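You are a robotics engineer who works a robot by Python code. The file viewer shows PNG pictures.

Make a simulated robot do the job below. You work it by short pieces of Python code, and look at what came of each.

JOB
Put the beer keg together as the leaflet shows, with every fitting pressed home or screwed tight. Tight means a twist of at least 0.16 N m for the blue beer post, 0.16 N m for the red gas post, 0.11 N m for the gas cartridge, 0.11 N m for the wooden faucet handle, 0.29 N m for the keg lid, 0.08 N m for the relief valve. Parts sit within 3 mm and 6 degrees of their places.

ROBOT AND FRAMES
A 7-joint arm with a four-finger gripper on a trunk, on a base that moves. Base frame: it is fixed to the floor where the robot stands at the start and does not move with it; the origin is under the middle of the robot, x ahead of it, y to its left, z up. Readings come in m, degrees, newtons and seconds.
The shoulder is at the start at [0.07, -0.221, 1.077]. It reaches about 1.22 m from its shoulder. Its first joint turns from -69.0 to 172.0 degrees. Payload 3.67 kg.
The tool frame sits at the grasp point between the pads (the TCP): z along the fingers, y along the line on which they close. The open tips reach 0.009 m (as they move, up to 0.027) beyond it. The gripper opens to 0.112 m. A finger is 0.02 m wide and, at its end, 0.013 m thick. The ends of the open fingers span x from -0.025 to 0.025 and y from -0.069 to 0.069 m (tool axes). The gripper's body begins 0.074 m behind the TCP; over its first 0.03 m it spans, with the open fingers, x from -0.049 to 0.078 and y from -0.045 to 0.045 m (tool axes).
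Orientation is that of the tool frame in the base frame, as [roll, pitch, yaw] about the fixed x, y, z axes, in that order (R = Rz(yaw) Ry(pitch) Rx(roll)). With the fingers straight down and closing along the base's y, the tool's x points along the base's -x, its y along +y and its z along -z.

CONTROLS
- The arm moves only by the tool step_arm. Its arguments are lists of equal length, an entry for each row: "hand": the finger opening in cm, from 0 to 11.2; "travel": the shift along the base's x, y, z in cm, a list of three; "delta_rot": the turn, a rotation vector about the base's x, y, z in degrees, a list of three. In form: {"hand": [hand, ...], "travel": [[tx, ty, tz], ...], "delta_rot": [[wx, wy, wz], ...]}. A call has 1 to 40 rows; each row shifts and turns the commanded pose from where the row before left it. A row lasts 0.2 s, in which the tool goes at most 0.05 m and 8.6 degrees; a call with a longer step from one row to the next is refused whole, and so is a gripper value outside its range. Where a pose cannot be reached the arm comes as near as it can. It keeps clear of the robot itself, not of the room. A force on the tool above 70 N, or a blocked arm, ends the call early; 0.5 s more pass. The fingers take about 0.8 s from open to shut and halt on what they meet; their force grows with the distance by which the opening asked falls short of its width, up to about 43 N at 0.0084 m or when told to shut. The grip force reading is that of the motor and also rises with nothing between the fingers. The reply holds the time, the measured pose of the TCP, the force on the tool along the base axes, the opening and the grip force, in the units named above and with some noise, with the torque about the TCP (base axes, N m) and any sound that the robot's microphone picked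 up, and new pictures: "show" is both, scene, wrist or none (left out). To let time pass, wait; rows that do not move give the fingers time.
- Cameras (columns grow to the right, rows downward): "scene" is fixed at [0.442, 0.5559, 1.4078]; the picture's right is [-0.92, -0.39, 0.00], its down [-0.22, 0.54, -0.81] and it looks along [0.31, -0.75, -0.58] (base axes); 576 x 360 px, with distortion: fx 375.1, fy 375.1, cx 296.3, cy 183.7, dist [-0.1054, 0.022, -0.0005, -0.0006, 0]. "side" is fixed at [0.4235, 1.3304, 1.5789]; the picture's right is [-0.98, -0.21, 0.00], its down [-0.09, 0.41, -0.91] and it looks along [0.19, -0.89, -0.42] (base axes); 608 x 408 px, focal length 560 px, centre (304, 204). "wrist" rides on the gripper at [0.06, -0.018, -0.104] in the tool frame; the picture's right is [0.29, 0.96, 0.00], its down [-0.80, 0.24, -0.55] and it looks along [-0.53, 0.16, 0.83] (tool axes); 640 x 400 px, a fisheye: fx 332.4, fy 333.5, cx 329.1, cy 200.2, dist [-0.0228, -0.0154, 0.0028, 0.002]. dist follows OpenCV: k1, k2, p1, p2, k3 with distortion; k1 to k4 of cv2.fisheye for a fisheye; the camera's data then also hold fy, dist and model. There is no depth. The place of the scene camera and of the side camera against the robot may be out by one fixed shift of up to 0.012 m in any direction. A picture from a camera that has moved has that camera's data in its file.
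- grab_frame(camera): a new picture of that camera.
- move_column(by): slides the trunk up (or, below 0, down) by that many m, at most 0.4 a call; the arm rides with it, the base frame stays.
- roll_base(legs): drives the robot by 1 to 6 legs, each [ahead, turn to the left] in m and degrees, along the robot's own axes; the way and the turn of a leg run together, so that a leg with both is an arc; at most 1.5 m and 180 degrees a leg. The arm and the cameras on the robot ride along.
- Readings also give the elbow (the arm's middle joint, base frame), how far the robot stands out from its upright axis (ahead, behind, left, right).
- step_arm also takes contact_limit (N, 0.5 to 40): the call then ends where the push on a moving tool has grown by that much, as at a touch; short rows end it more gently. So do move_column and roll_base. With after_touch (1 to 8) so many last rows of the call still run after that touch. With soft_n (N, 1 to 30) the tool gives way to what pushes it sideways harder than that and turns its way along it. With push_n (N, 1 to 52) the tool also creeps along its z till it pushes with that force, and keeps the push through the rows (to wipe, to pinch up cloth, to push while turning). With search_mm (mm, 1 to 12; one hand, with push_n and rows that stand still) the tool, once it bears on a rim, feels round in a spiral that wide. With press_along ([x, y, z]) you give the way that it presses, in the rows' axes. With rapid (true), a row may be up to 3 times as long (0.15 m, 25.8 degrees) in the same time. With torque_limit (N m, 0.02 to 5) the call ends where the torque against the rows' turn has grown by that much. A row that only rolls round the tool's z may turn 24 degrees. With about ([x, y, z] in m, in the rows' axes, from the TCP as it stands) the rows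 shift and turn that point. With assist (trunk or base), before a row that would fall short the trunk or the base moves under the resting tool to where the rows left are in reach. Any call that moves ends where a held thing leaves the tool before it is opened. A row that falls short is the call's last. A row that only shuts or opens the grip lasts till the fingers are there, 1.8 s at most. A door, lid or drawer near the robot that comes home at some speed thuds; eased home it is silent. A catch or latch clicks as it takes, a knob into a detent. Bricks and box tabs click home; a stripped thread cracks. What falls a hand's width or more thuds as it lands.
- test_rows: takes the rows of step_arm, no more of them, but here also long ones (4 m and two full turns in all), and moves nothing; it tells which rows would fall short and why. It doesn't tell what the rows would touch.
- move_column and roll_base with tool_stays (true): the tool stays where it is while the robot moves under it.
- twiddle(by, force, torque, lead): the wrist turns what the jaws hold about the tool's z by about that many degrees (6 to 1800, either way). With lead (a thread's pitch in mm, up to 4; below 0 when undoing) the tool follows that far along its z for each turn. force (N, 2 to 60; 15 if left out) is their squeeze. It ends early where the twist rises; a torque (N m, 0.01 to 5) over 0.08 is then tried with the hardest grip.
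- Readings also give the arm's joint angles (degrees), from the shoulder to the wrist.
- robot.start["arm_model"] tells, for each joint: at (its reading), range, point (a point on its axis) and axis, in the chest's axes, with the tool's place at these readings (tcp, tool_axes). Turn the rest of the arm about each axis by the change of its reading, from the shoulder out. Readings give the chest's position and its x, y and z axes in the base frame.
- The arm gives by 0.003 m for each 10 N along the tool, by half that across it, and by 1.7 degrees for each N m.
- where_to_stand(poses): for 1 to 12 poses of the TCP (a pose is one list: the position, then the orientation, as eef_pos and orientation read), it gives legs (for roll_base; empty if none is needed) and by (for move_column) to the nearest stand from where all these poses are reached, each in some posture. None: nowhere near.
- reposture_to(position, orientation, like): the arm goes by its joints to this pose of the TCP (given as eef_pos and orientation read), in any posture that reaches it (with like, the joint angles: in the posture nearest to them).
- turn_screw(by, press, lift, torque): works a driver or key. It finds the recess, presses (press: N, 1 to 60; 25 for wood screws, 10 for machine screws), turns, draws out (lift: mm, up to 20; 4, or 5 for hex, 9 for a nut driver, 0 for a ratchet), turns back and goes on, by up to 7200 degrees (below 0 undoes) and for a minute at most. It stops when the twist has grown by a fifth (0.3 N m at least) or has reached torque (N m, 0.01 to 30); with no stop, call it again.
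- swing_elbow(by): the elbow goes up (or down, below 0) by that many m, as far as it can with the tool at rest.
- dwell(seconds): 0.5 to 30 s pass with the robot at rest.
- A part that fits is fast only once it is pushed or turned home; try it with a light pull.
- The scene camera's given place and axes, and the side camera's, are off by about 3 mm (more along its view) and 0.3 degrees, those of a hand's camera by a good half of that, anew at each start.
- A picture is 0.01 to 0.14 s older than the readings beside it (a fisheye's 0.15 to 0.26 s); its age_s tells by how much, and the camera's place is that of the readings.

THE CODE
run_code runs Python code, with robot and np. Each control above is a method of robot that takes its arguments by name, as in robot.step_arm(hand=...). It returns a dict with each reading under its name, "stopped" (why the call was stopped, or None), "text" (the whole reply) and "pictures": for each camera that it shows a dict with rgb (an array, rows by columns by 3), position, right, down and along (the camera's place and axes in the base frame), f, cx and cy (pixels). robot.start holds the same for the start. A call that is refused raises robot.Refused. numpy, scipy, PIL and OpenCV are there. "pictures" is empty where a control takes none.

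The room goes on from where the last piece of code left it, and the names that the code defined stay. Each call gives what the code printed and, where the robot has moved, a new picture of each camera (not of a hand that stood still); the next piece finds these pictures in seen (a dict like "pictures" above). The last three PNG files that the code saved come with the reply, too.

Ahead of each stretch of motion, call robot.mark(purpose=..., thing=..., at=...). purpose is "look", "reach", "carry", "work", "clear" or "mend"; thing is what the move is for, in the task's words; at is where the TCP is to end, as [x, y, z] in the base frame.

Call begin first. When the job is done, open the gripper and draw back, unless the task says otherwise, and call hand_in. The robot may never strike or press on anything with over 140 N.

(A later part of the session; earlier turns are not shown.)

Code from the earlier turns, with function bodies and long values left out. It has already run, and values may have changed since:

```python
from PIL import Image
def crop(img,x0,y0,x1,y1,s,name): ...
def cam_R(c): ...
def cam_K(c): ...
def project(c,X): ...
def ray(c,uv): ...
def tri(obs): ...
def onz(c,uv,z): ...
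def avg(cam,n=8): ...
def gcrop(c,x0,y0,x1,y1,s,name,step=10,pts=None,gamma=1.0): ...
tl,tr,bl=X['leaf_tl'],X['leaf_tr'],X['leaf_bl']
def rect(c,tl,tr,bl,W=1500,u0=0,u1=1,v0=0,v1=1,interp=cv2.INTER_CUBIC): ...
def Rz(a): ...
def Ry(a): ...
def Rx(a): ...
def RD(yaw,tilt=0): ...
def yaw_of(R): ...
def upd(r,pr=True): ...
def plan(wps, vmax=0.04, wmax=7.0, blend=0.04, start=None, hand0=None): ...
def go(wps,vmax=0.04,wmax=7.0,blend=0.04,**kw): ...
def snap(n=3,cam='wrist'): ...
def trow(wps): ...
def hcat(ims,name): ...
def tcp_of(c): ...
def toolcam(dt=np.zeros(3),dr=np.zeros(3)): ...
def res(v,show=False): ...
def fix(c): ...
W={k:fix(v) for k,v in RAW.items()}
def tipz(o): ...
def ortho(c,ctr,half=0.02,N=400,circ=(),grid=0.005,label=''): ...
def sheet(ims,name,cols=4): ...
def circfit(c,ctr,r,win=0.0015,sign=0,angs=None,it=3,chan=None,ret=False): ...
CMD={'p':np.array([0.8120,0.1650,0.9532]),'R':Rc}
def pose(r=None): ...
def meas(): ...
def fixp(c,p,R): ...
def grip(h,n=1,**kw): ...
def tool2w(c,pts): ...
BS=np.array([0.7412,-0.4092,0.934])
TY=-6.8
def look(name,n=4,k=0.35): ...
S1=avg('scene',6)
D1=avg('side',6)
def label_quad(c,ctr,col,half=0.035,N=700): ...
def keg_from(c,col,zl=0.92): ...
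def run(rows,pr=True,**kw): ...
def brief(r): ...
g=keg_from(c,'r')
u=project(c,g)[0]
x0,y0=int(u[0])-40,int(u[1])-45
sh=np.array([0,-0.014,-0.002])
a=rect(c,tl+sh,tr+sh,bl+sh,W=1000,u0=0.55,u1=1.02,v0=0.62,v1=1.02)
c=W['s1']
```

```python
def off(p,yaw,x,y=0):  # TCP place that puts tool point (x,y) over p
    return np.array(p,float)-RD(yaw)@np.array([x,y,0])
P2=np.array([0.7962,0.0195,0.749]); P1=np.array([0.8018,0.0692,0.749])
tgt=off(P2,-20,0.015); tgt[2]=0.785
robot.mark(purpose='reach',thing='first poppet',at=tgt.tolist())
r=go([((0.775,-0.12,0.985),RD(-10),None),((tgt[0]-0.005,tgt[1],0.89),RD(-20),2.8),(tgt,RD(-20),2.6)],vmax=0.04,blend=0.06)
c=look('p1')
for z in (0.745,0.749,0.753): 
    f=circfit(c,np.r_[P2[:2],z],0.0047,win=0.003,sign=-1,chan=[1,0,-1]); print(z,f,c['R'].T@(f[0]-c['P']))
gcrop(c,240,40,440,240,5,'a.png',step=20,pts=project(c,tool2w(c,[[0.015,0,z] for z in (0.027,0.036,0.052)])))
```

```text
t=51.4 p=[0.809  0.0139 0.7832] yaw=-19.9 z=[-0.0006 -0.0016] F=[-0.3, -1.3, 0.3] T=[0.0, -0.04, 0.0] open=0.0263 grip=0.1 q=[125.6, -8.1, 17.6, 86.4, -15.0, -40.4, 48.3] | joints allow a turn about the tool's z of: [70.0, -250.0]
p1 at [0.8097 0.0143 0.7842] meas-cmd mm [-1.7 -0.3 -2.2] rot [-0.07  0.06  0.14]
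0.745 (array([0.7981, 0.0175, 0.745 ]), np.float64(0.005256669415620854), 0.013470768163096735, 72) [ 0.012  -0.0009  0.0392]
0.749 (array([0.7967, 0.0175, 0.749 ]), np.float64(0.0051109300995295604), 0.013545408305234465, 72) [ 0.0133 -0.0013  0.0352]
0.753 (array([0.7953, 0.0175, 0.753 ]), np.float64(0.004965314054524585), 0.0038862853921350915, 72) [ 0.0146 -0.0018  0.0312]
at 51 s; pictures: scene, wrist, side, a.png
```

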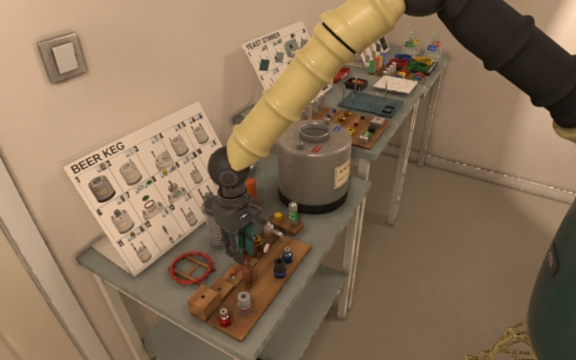

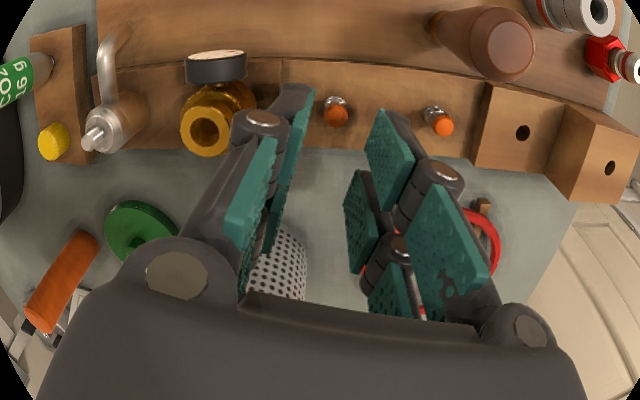

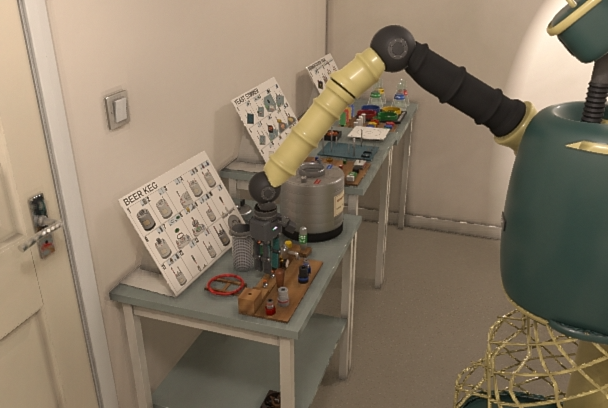

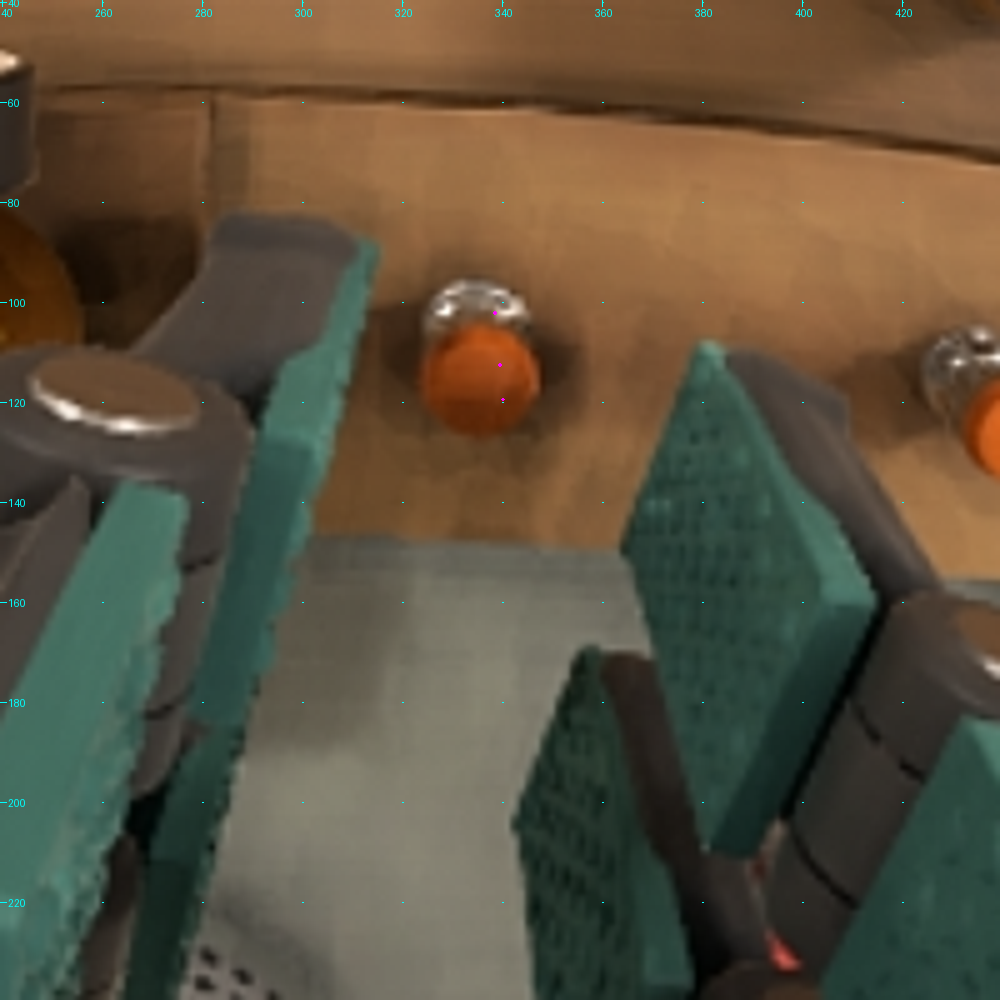

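```python
c=W['p1']
for z in (0.746,0.749,0.752):
    a=circfit(c,onz(c,(335.5,116),z),0.005,sign=-1,chan=[1,0,-1]); b=circfit(c,onz(c,(443,126),z),0.005,sign=-1,chan=[1,0,-1]); print(z,a[0],b[0],np.linalg.norm(a[0]-b[0]),a[1],b[1])
a=circfit(c,onz(c,(335.5,116),0.749),0.005,sign=-1,chan=[1,0,-1])[0]
for z in (0.731,0.734,0.737): print(z,onz(c,(334.6,105.5),z), project(c,[[a[0]-0.005*0.94,a[1]+0.0017,z]]))
p=off(a,-20,0.015); p[2]=0.7385+0.0268
robot.mark(purpose='reach',thing='first poppet',at=p.tolist())
r=go([(p,RD(-20),1.9)],vmax=0.01)
r=grip(0.5)
c=look('p2')
gcrop(c,290,70,390,170,9,'a.png',step=10,pts=project(c,tool2w(c,[[0.015,0,z] for z in (0.0163,0.027)])))
```

```text
0.746 [0.7978 0.0175 0.746 ] [0.8038 0.068  0.746 ] 0.05085881956314777 0.005213736850976416 0.005380270281921943
0.749 [0.7967 0.0175 0.749 ] [0.8026 0.067  0.749 ] 0.049779223181255945 0.00510768289072854 0.005270941287633118
0.752 [0.7957 0.0175 0.752 ] [0.8014 0.0659 0.752 ] 0.04870734418374445 0.00499666905212197 0.0051356303244992135
0.731 [0.7976 0.0174 0.731 ] [[337.8227  94.483 ]]
0.734 [0.7967 0.0174 0.734 ] [[337.9789  96.143 ]]
0.737 [0.7957 0.0174 0.737 ] [[338.1405  97.8644]]
t=52.6 p=[0.8126 0.0126 0.7662] yaw=-19.9 z=[-0.0022 -0.001 ] F=[0.3, -0.2, 0.8] T=[0.02, -0.01, 0.0] open=0.0182 grip=0.1 q=[124.1, -8.3, 17.1, 85.8, -15.1, -39.6, 48.1] | joints allow a turn about the tool's z of: [80.0, -250.0]
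t=53.3 p=[0.8125 0.0119 0.7655] yaw=-19.9 z=[-0.0022 -0.001 ] F=[0.4, -1.0, -0.1] T=[-0.01, 0.0, -0.03] open=0.01 grip=27.8 q=[124.0, -8.3, 17.0, 85.7, -15.1, -39.5, 48.1] | mean force: [-0.13, 0.16, -0.15] | joints allow a turn about the tool's z of: [80.0, -250.0]
p2 at [0.8113 0.0124 0.7652] meas-cmd mm [ 1.4 -0.1 -0.3] rot [-0.01  0.18  0.08]
at 53 s; pictures: scene, wrist, side, a.png
```

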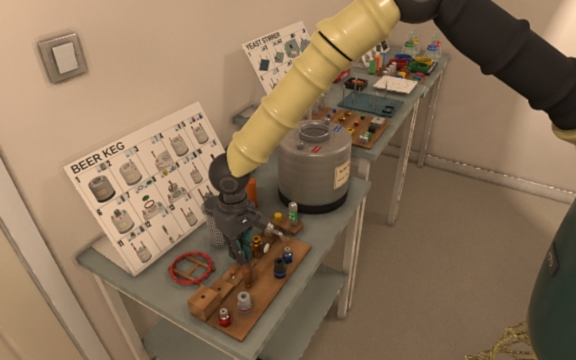

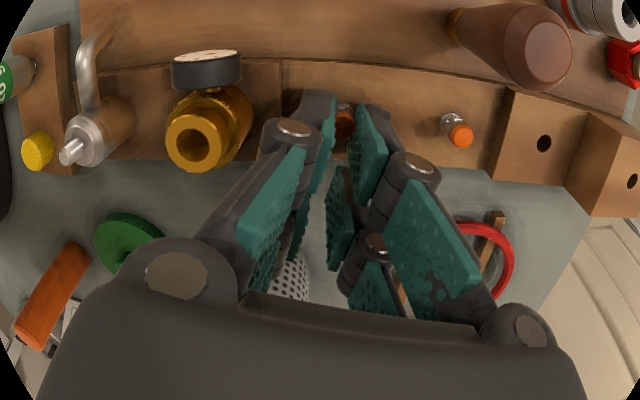

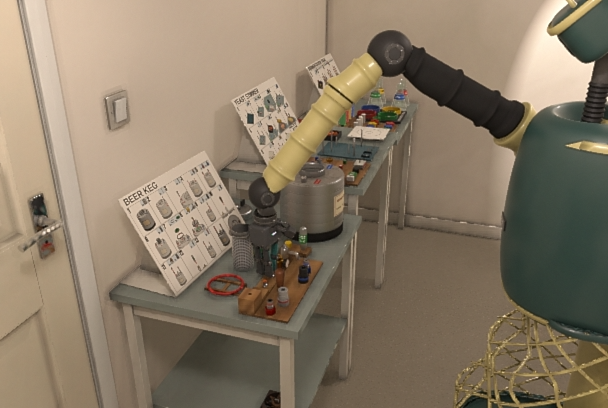

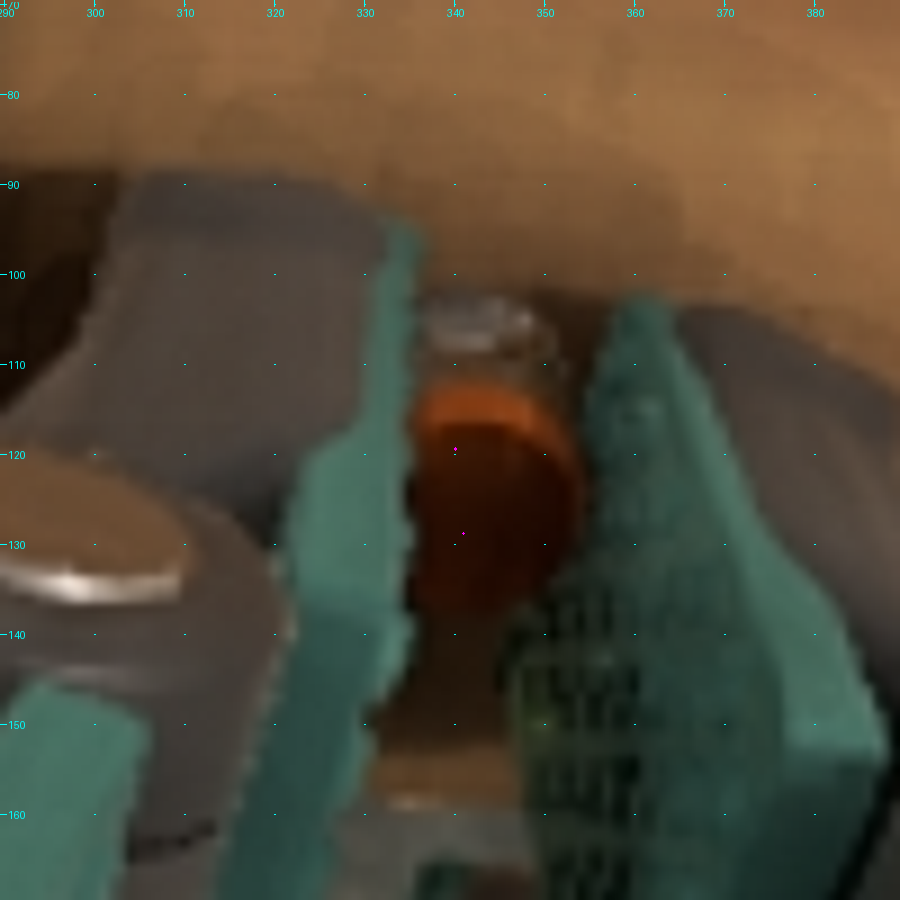

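```python
def popfit(c,uv,z=0.7485): return circfit(c,onz(c,uv,z),0.005,sign=-1,chan=[1,0,-1])
a1=popfit(W['p1'],(335.5,116))[0]; b1=popfit(W['p1'],(443,126))[0]
for z in (0.7465,0.7485,0.7505):
    b2=popfit(W['p2'],(462,136),z); print(z,b2, 'held',W['p2']['R'].T@(onz(W['p2'],(341.8,125.3),z)-W['p2']['P']), W['p2']['R'].T@(a1+b2[0]-b1-W['p2']['P']))
HX=0.016
p=CMD['p'].copy()
tgt=off(BS,TY,HX); tgt[2]=1.012
robot.mark(purpose='carry',thing='first poppet',at=tgt.tolist())
r=go([(p+[0,0,0.025],RD(-20),None)],vmax=0.015)
r=go([(p+[-0.003,0,0.12],RD(-20),None),((0.78,-0.14,1.02),RD(-12),None),((tgt[0],-0.33,1.025),RD(TY),None),(tgt,RD(TY),None)],vmax=0.045,blend=0.07)
c=look('p3'); g=keg_from(c,'b')
gcrop(c,290,50,400,170,8,'a.png',step=10,pts=project(c,[g+[0,0,0.003]]))
S1=avg('scene',6); D1=avg('side',6)
hcat([gcrop(S1,305,85,345,130,14,None),gcrop(D1,298,125,338,170,14,None)],'b.png')
```

```text
0.7465 (array([0.8024, 0.0681, 0.7465]), np.float64(0.005371051531035083), 0.22458776774643202, 72) held [0.0156 0.0002 0.0187] [0.016  0.0007 0.0187]
0.7485 (array([0.8015, 0.0672, 0.7485]), np.float64(0.005300379240151414), 0.2276141381355964, 72) held [ 0.0163 -0.0001  0.0167] [ 0.0165 -0.0004  0.0167]
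0.7505 (array([0.8007, 0.0663, 0.7505]), np.float64(0.005189666333741714), 0.2080749964228747, 72) held [ 0.017  -0.0004  0.0147] [ 0.017  -0.0015  0.0147]
t=54.7 p=[0.8113 0.0127 0.7905] yaw=-19.9 z=[-0.0016  0.0006] F=[-0.2, 0.3, -0.5] T=[-0.02, 0.02, -0.01] open=0.01 grip=27.9 q=[126.0, -7.5, 18.0, 86.3, -15.6, -41.1, 48.5] | joints allow a turn about the tool's z of: [70.0, -250.0]
t=58.9 p=[ 0.7575 -0.4118  1.0123] yaw=-6.8 z=[ 0.005  -0.0024] F=[0.6, 0.5, -0.1] T=[0.0, -0.05, 0.02] open=0.01 grip=27.9 q=[150.0, 26.2, 4.6, 95.2, -30.1, -57.4, 14.6] | joints allow a turn about the tool's z of: [210.0, -210.0]
p3 at [ 0.757 -0.411  1.012] meas-cmd mm [-0.2  0.2 -0.1] rot [-0.12 -0.23 -0.1 ]
 label b [ 0.7039 -0.3897  0.92  ] -6.17 [15.79 35.64] 0.035 -> stud [ 0.742  -0.4086  0.9325]
at 59 s; pictures: scene, wrist, side, a.png, b.png
```

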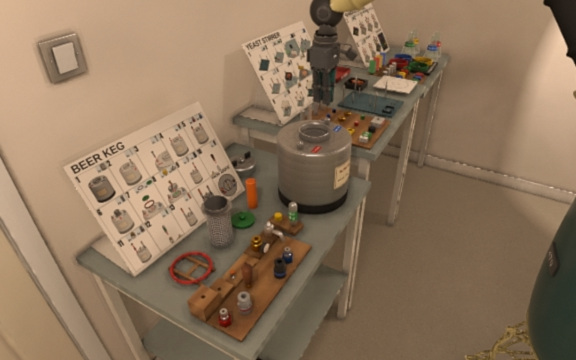

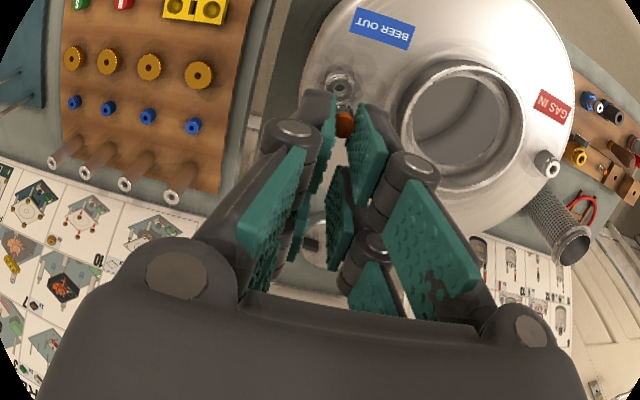

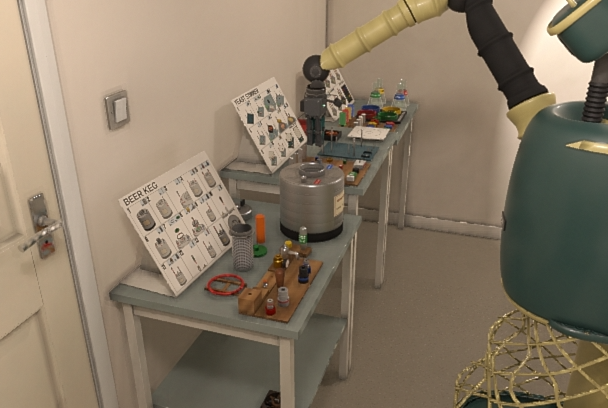

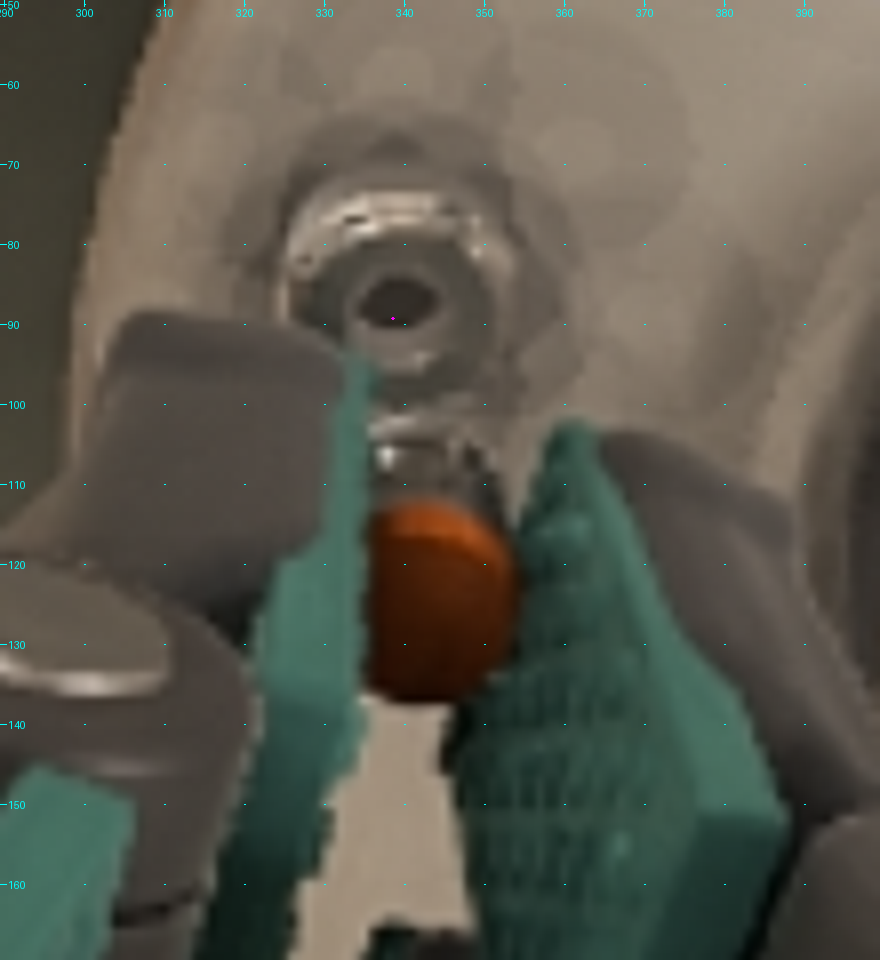

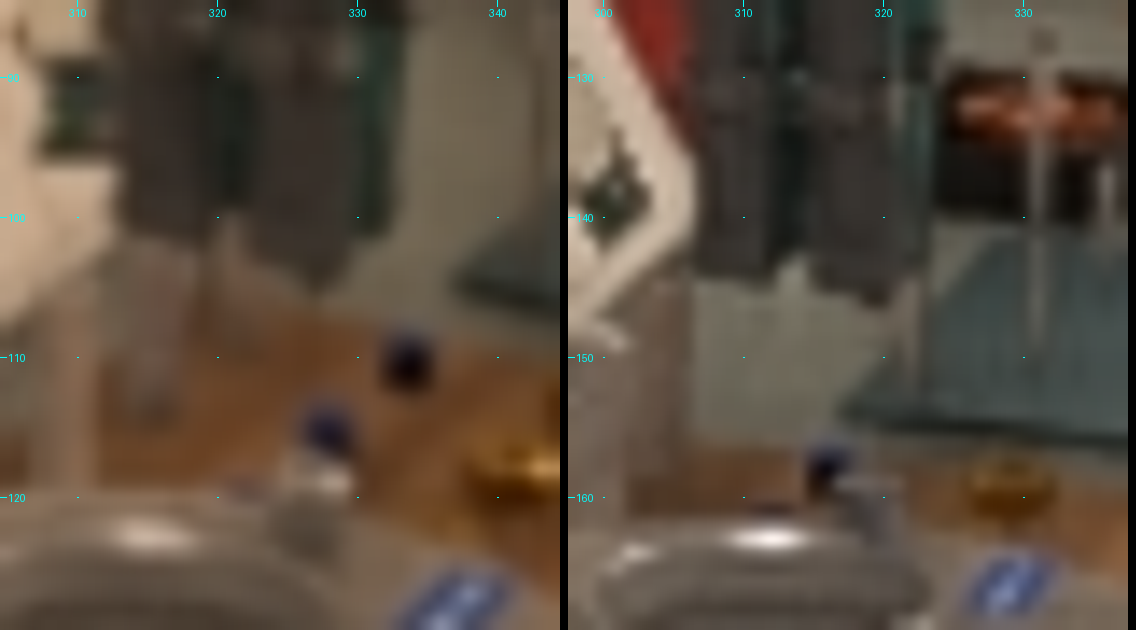

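```python
c=W['p3']; h=onz(c,(339,90.2),0.9355); print(h, c['R'].T@(h-c['P']))
HX=0.0164
t=(h+np.r_[g[:2],0.9355])/2
tgt=off(t,TY,HX,-0.0001); print(tgt)
robot.mark(purpose='carry',thing='first poppet',at=[tgt[0],tgt[1],0.9665])
r=go([((tgt[0],tgt[1],0.981),RD(TY),None)],vmax=0.014)
c=look('p4'); g=keg_from(c,'b'); print('stud in tool',c['R'].T@(g-c['P']))
gcrop(c,300,70,390,160,9,'a.png',step=10,pts=project(c,[g+[0,0,0.003]]))
```

```text
[ 0.7425 -0.4083  0.9355] [0.0149 0.001  0.0764]
[ 0.7586 -0.4103  0.9355]
t=60.1 p=[ 0.7599 -0.4077  0.9822] yaw=-6.8 z=[ 0.005  -0.0024] F=[-0.5, 1.7, 0.8] T=[-0.02, -0.02, 0.02] open=0.01 grip=28.1 q=[147.9, 26.5, 4.8, 96.1, -31.2, -54.7, 15.6] | joints allow a turn about the tool's z of: [210.0, -210.0]
p4 at [ 0.7588 -0.4097  0.9811] meas-cmd mm [0.6 1.6 0.3] rot [-0.11 -0.18 -0.05]
 label b [ 0.7042 -0.3907  0.92  ] -6.16 [15.44 35.02] 0.031 -> stud [ 0.7424 -0.4095  0.9325]
stud in tool [ 0.0164 -0.0017  0.0486]
at 60 s; pictures: scene, wrist, side, a.png
```

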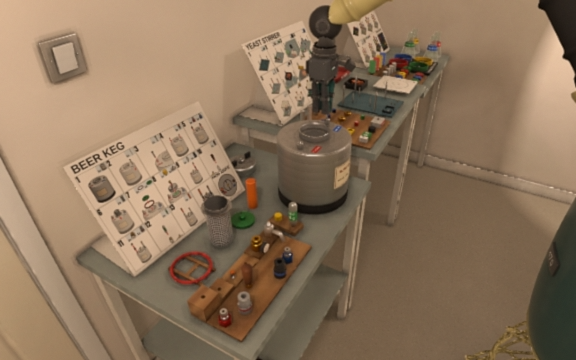

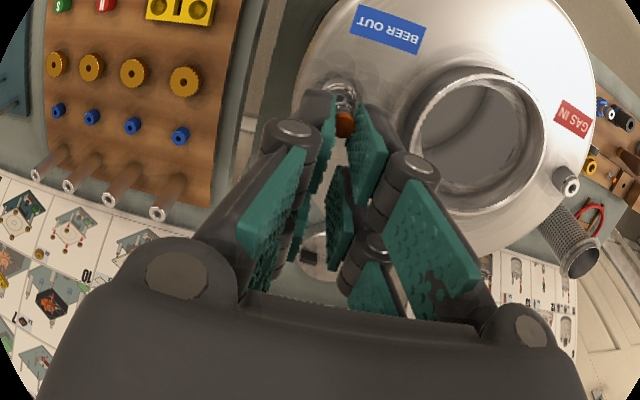

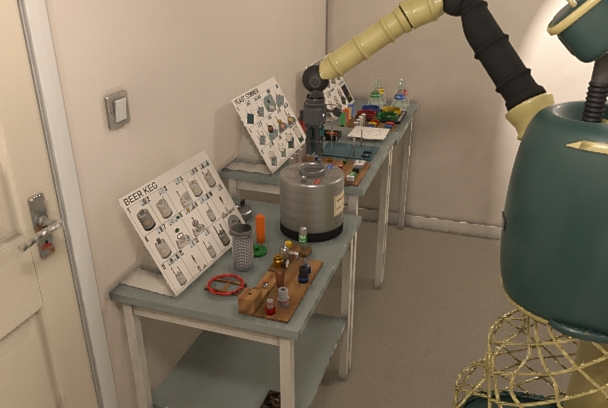

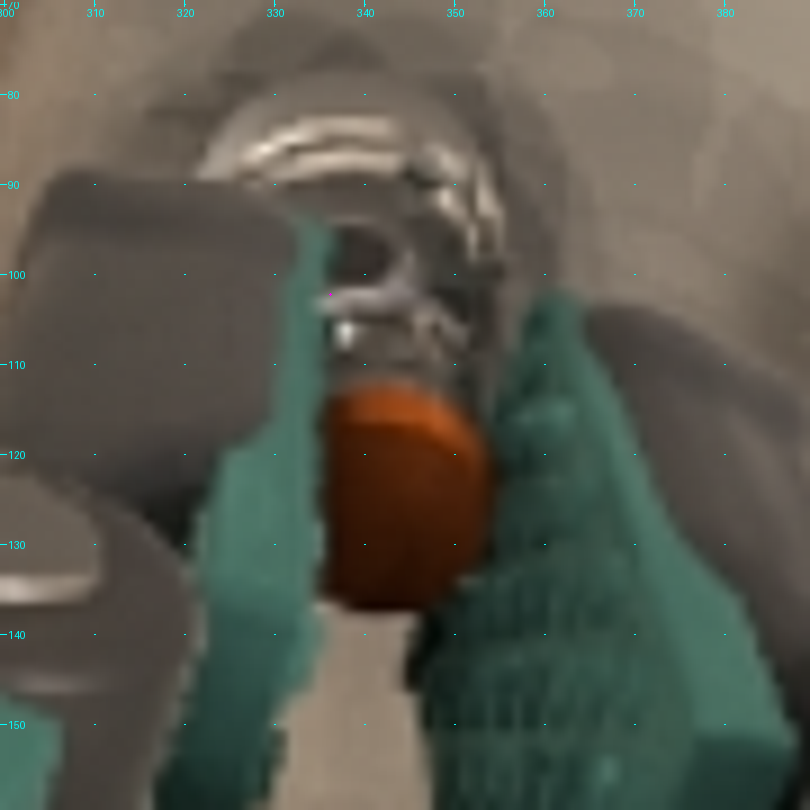

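```python
c=W['p4']; h=onz(c,(338.6,101.8),0.9350); print(h, c['R'].T@(h-c['P']))
tgt=off(h,TY,HX,-0.0001)
r=go([((tgt[0],tgt[1],0.978),RD(TY),None),((tgt[0],tgt[1],0.960),RD(TY),None)],vmax=0.002,contact_limit=3)
c=look('p5'); g=keg_from(c,'b'); print('stud in tool',c['R'].T@(g-c['P']))
gcrop(c,300,70,390,160,9,'a.png',step=10,pts=project(c,[g+[0,0,0.003]]))
```

```text
[ 0.7421 -0.4085  0.935 ] [ 0.0168 -0.0007  0.0461]
t=62.6 p=[ 0.7591 -0.41    0.9688] yaw=-6.8 z=[ 0.005  -0.0024] F=[0.6, 0.3, 1.3] T=[-0.01, -0.01, -0.01] open=0.01 grip=27.9 q=[147.1, 26.5, 4.6, 96.3, -31.3, -53.6, 15.6] | joints allow a turn about the tool's z of: [210.0, -210.0] | stopped in row 10: the force on the tool changed by as much as was asked; the commanded pose now lies on the row's line, as far along as the tool got
  rebased [ 0.7584 -0.4103  0.9689] meas [ 0.7592 -0.4102  0.9689]
p5 at [ 0.7587 -0.4103  0.9689] meas-cmd mm [0.8 0.1 0. ] rot [-0.09 -0.18 -0.13]
 label b [ 0.704  -0.3902  0.92  ] -6.19 [15.65 35.51] 0.032 -> stud [ 0.7421 -0.4091  0.9325]
stud in tool [ 0.0166 -0.0008  0.0364]
at 63 s; pictures: scene, wrist, side, a.png
```

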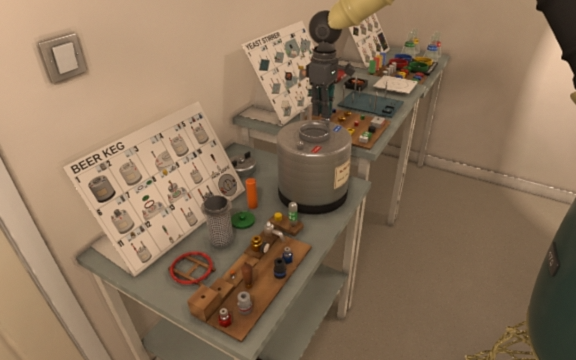

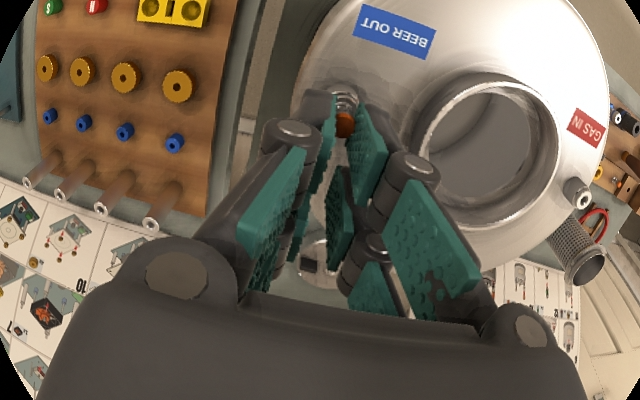

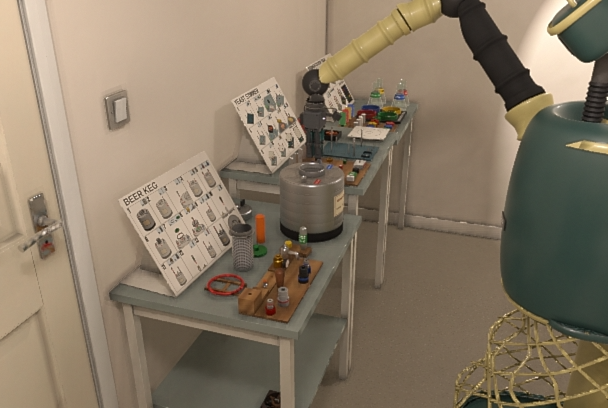

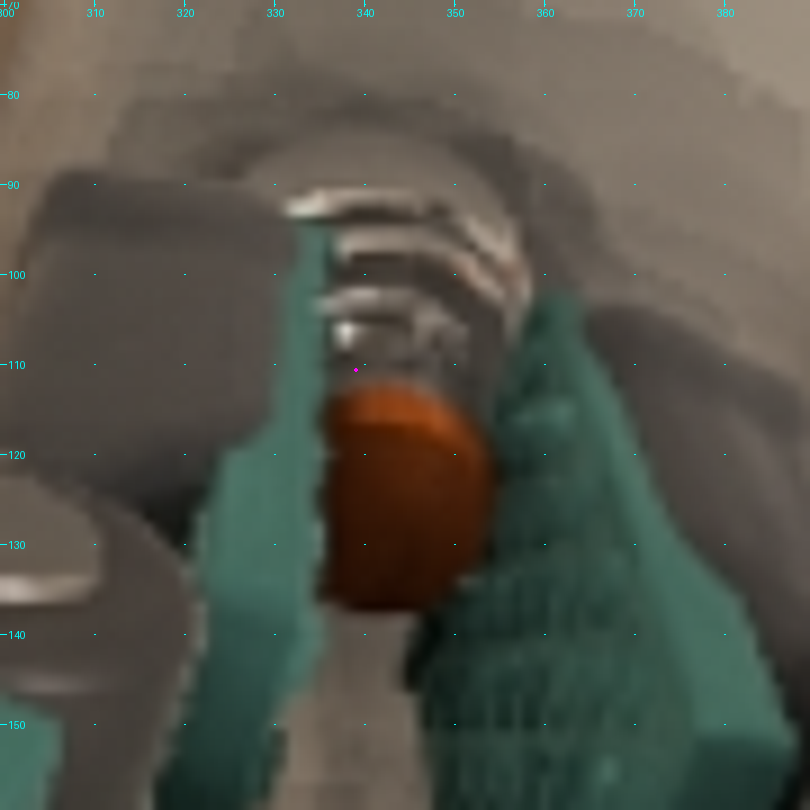

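```python
robot.mark(purpose='work',thing='first poppet',at=(CMD['p']+[0,0,-0.002]).tolist())
rows={'hand':[0.5]*5,'travel':[[0,0,-0.12],[0,0,-0.12]]+[[0,0,0]]*3,'delta_rot':[[0,0,0]]*5}
r=run(rows)
c=W['p6']=fixp(avg('wrist',4),*pose()); 
hcat([gcrop(W['p5'],310,75,370,145,9,None,step=10),gcrop(c,310,75,370,145,9,None,step=10)],'a.png')
```

```text
t=63.6 p=[ 0.7587 -0.4099  0.9687] yaw=-7.0 z=[-0.0017  0.0002] F=[-0.5, 0.2, 5.3] T=[0.01, 0.11, -0.04] open=0.01 grip=28.1 q=[147.0, 26.6, 4.6, 96.2, -31.2, -53.8, 15.5] | mean force: [-1.06, 0.97, 5.47] | joints allow a turn about the tool's z of: [210.0, -210.0]
at 64 s; pictures: scene, wrist, side, a.png
```

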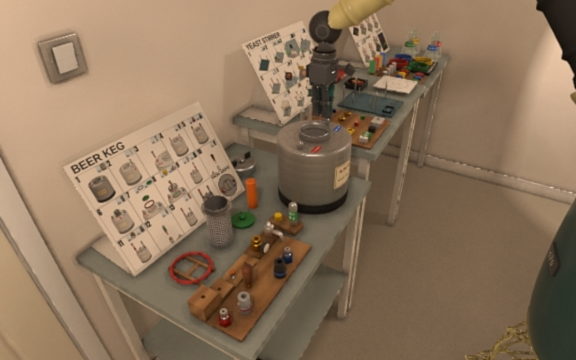

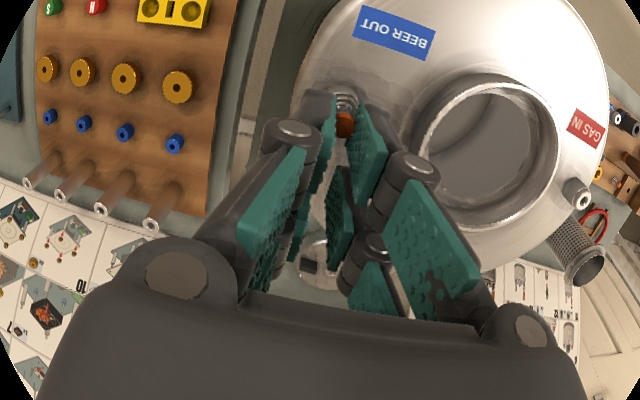

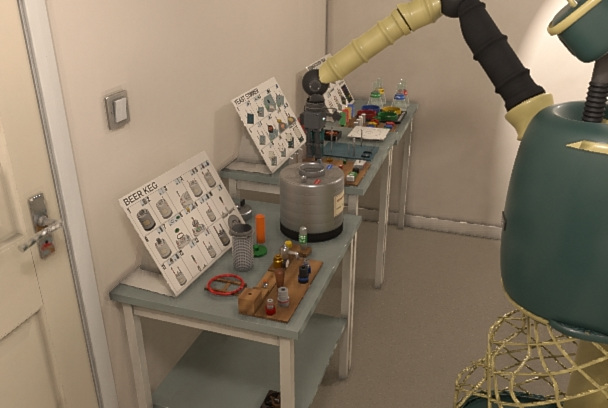

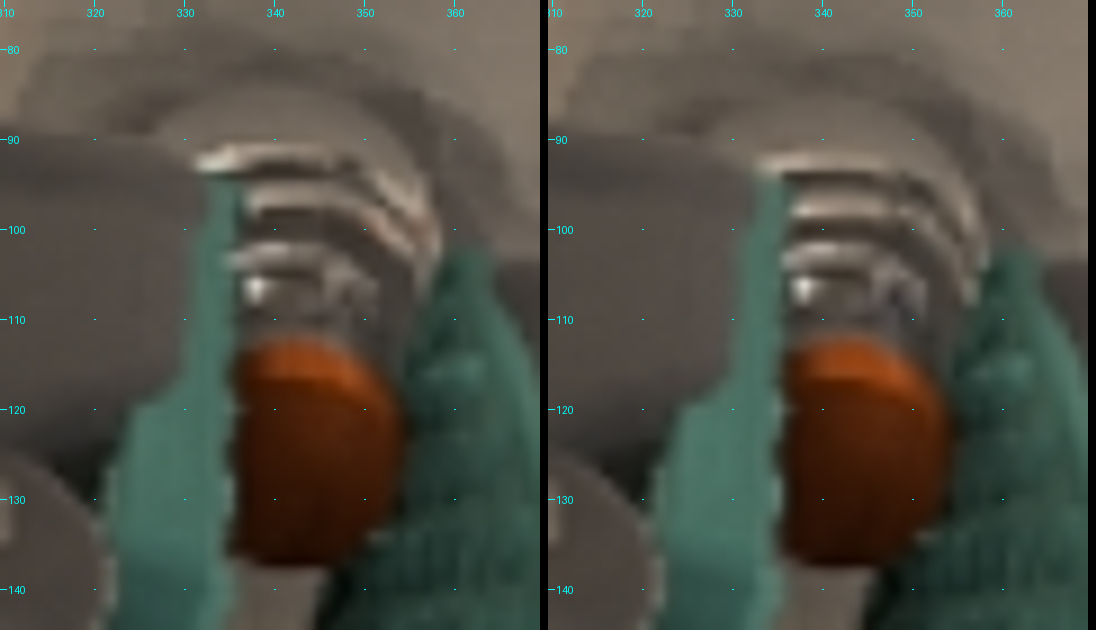

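```python
robot.mark(purpose='clear',thing='first poppet',at=(CMD['p']+[0,0,0.03]).tolist())
r=run({'hand':[0.5,2.0,2.2],'travel':[[0,0,0.18],[0,0,0],[0,0,0]],'delta_rot':[[0,0,0]]*3})
r=go([(CMD['p']+[0,0,0.03],RD(TY),2.6)],vmax=0.015)
c=look('p7'); g=keg_from(c,'b')
gcrop(c,300,60,390,150,9,'a.png',step=10,pts=project(c,[g+[0,0,0.003],g+[0,0,0.018]]))
```

```text
t=65.4 p=[ 0.7586 -0.4109  0.9679] yaw=-7.0 z=[-0.0017  0.0002] F=[0.3, 0.1, 0.2] T=[0.01, 0.01, 0.03] open=0.0214 grip=0.1 q=[147.0, 26.6, 4.5, 96.2, -31.2, -53.7, 15.4] | mean force: [-0.01, 0.01, -0.22] | joints allow a turn about the tool's z of: [210.0, -210.0]
t=66.5 p=[ 0.757  -0.4091  0.9978] yaw=-7.0 z=[-0.0015  0.0019] F=[0.4, -1.1, -0.3] T=[0.0, 0.01, 0.0] open=0.027 grip=0.1 q=[149.0, 26.2, 4.6, 95.5, -30.2, -56.3, 14.9] | joints allow a turn about the tool's z of: [210.0, -210.0]
p7 at [ 0.7582 -0.4099  0.9982] meas-cmd mm [-1.4  1.1 -0.4] rot [ 0.05  0.11 -0.18]
 label b [ 0.7045 -0.39    0.92  ] -6.22 [15.96 36.06] 0.033 -> stud [ 0.7426 -0.4089  0.9325]
at 66 s; pictures: scene, wrist, side, a.png
```

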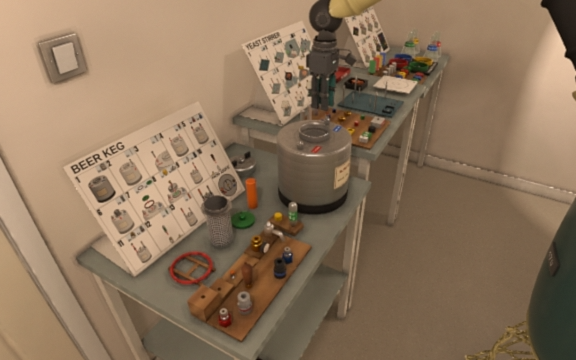

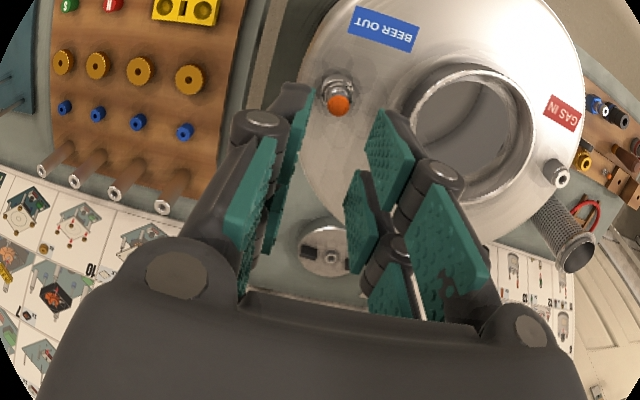

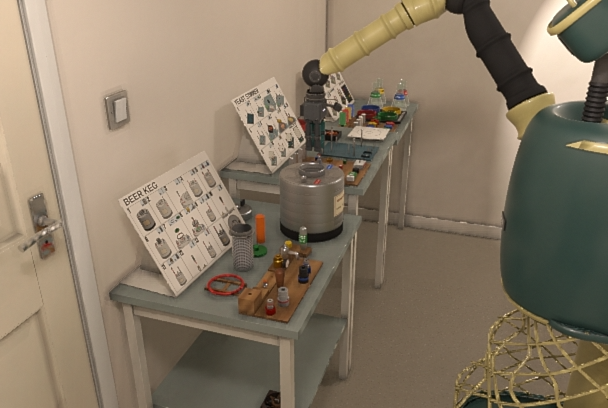

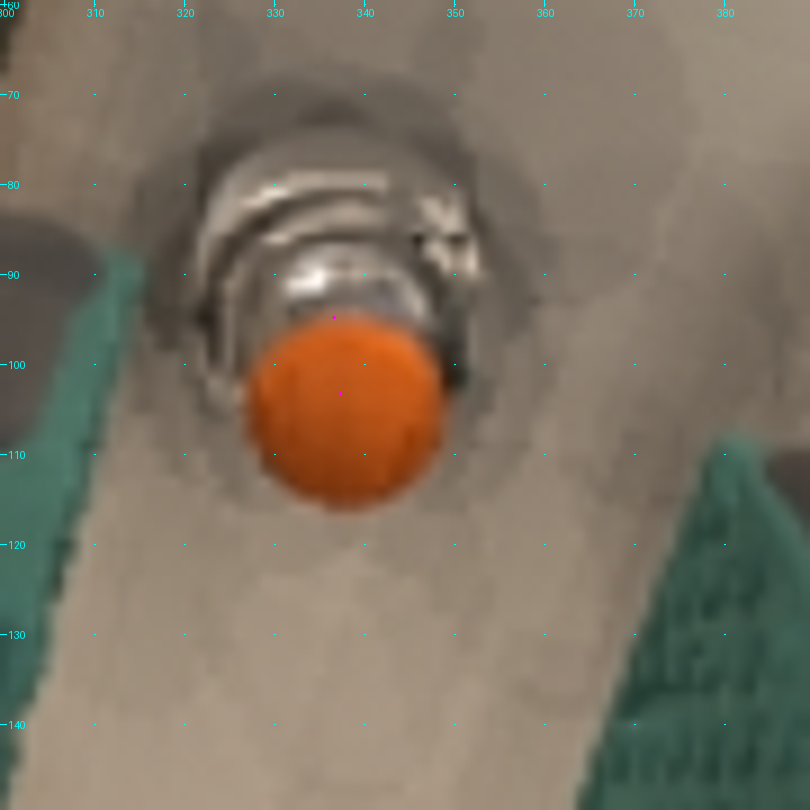

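```python
P1=np.array([0.8024,0.0678,0.7485])
tgt=off(P1,TY,0.015); tgt[2]=0.786
robot.mark(purpose='reach',thing='second poppet',at=tgt.tolist())
r=go([((0.765,-0.30,1.015),RD(TY),None),((0.785,-0.11,0.99),RD(TY),None),((tgt[0]-0.004,tgt[1]-0.01,0.885),RD(TY),2.4),(tgt,RD(TY),2.4)],vmax=0.045,blend=0.06)
c=look('q1')
f=circfit(c,P1,0.005,win=0.003,sign=-1,chan=[1,0,-1]); print(f,c['R'].T@(f[0]-c['P']))
gcrop(c,240,40,440,240,5,'a.png',step=20,pts=project(c,tool2w(c,[[0.015,0,z] for z in (0.027,0.0375,0.052)])))
for k,uvs in (('p1',[(486,82),(470,172)]),('p2',[(505,86),(487,180)])):
    for uv in uvs: print(k,[onz(W[k],uv,z) for z in (0.734,0.747)])
```

```text
t=69.9 p=[0.8188 0.0657 0.7863] yaw=-6.8 z=[-0.0017  0.0002] F=[1.2, -0.6, -0.5] T=[-0.01, -0.02, -0.01] open=0.0243 grip=0.1 q=[123.6, -9.6, 21.3, 81.8, -18.1, -43.7, 40.1] | joints allow a turn about the tool's z of: [70.0, -240.0]
q1 at [0.8176 0.0656 0.7862] meas-cmd mm [ 1.  -1.2  0.4] rot [ 0.01  0.19 -0.11]
(array([0.8013, 0.0677, 0.7485]), np.float64(0.005004165372072534), 0.009172658474737843, 72) [0.0164 0.0002 0.0377]
p1 [array([0.7841, 0.0945, 0.734 ]), array([0.7811, 0.088 , 0.747 ])]
p1 [array([0.8363, 0.092 , 0.734 ]), array([0.8288, 0.0857, 0.747 ])]
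p2 [array([0.7825, 0.0934, 0.734 ]), array([0.7794, 0.0859, 0.747 ])]
p2 [array([0.832 , 0.0916, 0.734 ]), array([0.8241, 0.0843, 0.747 ])]
at 70 s; pictures: scene, wrist, side, a.png
```

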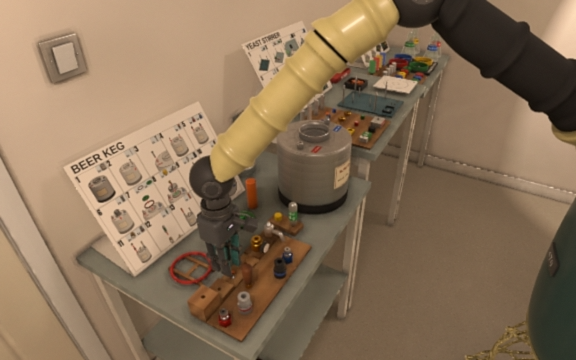

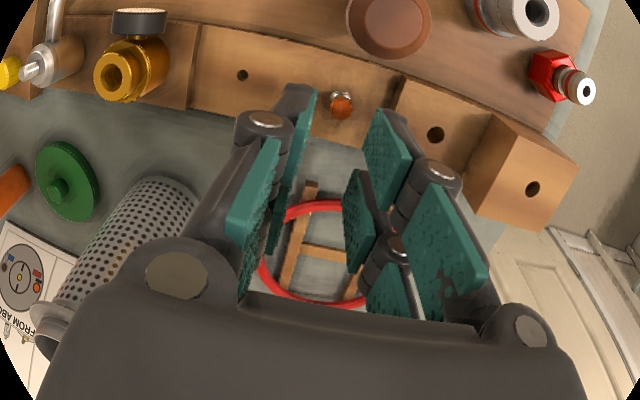

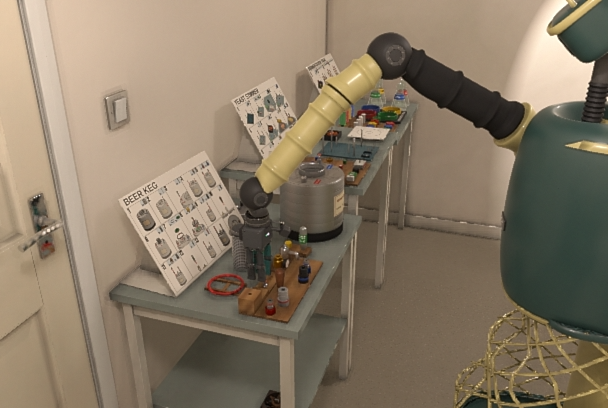

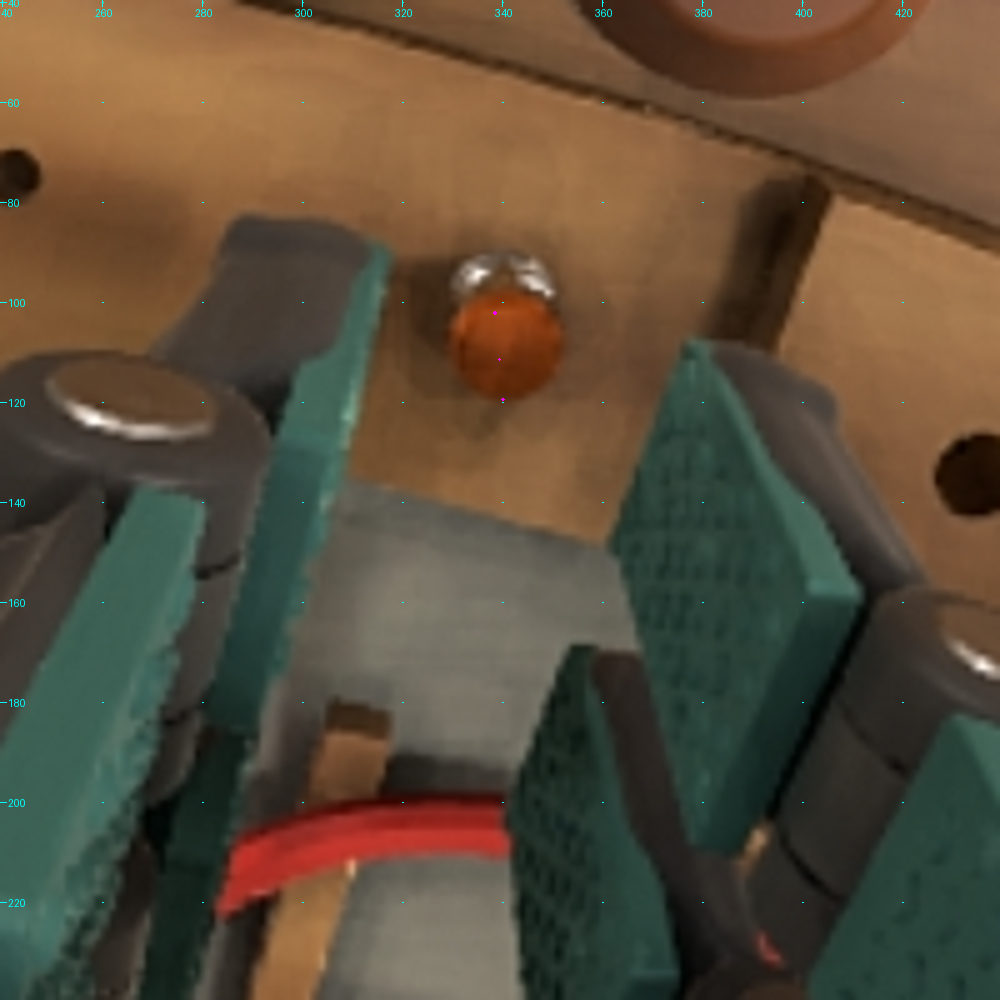

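```python
c=W['q1']; best=None
for z in np.arange(0.743,0.7521,0.001):
    a=circfit(c,onz(c,(340.8,108),z),0.005,sign=-1,chan=[1,0,-1]); h=circfit(c,onz(c,(242.5,74.3),z-0.0148),0.003,win=0.0012,sign=1)
    print(round(z,4),a[0],round(a[1]*1000,2),h[0],round(h[1]*1000,2),round(np.linalg.norm((a[0]-h[0])[:2])*1000,2),np.degrees(np.arctan2(*(a[0]-h[0])[:2])).round(1))
    e=abs(np.linalg.norm((a[0]-h[0])[:2])-0.05)
    if best is None or e<best[0]: best=(e,a[0])
a=best[1]; print(a)
p=off(a,TY,0.0155); p[2]=max(a[2],0.746)+0.0168
robot.mark(purpose='reach',thing='second poppet',at=p.tolist())
r=go([(p+[0,0,0.008],RD(TY),1.7),(p,RD(TY),1.7)],vmax=0.01)
r=grip(0.5)
c=look('q2')
gcrop(c,300,70,390,160,9,'a.png',step=10,pts=project(c,tool2w(c,[[0.0164,0,z] for z in (0.0167,0.027)])))
```

```text
0.743 [0.803  0.0683 0.743 ] 5.21 [0.7971 0.0178 0.7282] 2.93 50.78 6.6
0.744 [0.8027 0.0682 0.744 ] 5.18 [0.7969 0.018  0.7292] 2.91 50.45 6.6
0.745 [0.8024 0.0681 0.745 ] 5.14 [0.7966 0.0183 0.7302] 2.89 50.12 6.6
0.746 [0.8021 0.068  0.746 ] 5.11 [0.7964 0.0185 0.7312] 2.88 49.79 6.5
0.747 [0.8018 0.0679 0.747 ] 5.07 [0.7962 0.0187 0.7322] 2.86 49.47 6.5
0.748 [0.8015 0.0678 0.748 ] 5.04 [0.7959 0.019  0.7332] 2.84 49.14 6.5
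0.749 [0.8011 0.0677 0.749 ] 5.0 [0.7957 0.0192 0.7342] 2.82 48.81 6.4
0.75 [0.8008 0.0676 0.75  ] 4.97 [0.7954 0.0194 0.7352] 2.8 48.49 6.4
0.751 [0.8005 0.0675 0.751 ] 4.93 [0.7952 0.0197 0.7362] 2.78 48.16 6.4
0.752 [0.8002 0.0674 0.752 ] 4.9 [0.7949 0.0199 0.7372] 2.76 47.84 6.3
[0.8024 0.0681 0.745 ]
t=71.1 p=[0.818  0.0648 0.762 ] yaw=-6.9 z=[-0.0017  0.0002] F=[0.4, 0.1, -0.5] T=[0.0, -0.03, -0.01] open=0.0162 grip=0.0 q=[121.8, -10.2, 20.7, 81.3, -18.2, -42.3, 40.1] | joints allow a turn about the tool's z of: [70.0, -240.0]
t=71.7 p=[0.8175 0.0665 0.7633] yaw=-6.8 z=[-0.0017  0.0002] F=[0.3, -1.0, 1.0] T=[0.02, 0.02, -0.04] open=0.0105 grip=27.1 q=[121.8, -10.2, 20.7, 81.3, -18.1, -42.3, 40.1] | mean force: [0.12, 0.1, 0.62] | joints allow a turn about the tool's z of: [70.0, -240.0]
q2 at [0.8176 0.0663 0.7628] meas-cmd mm [-0.4  0.1  0. ] rot [ 0.06  0.22 -0.05]
at 72 s; pictures: scene, wrist, side, a.png
```

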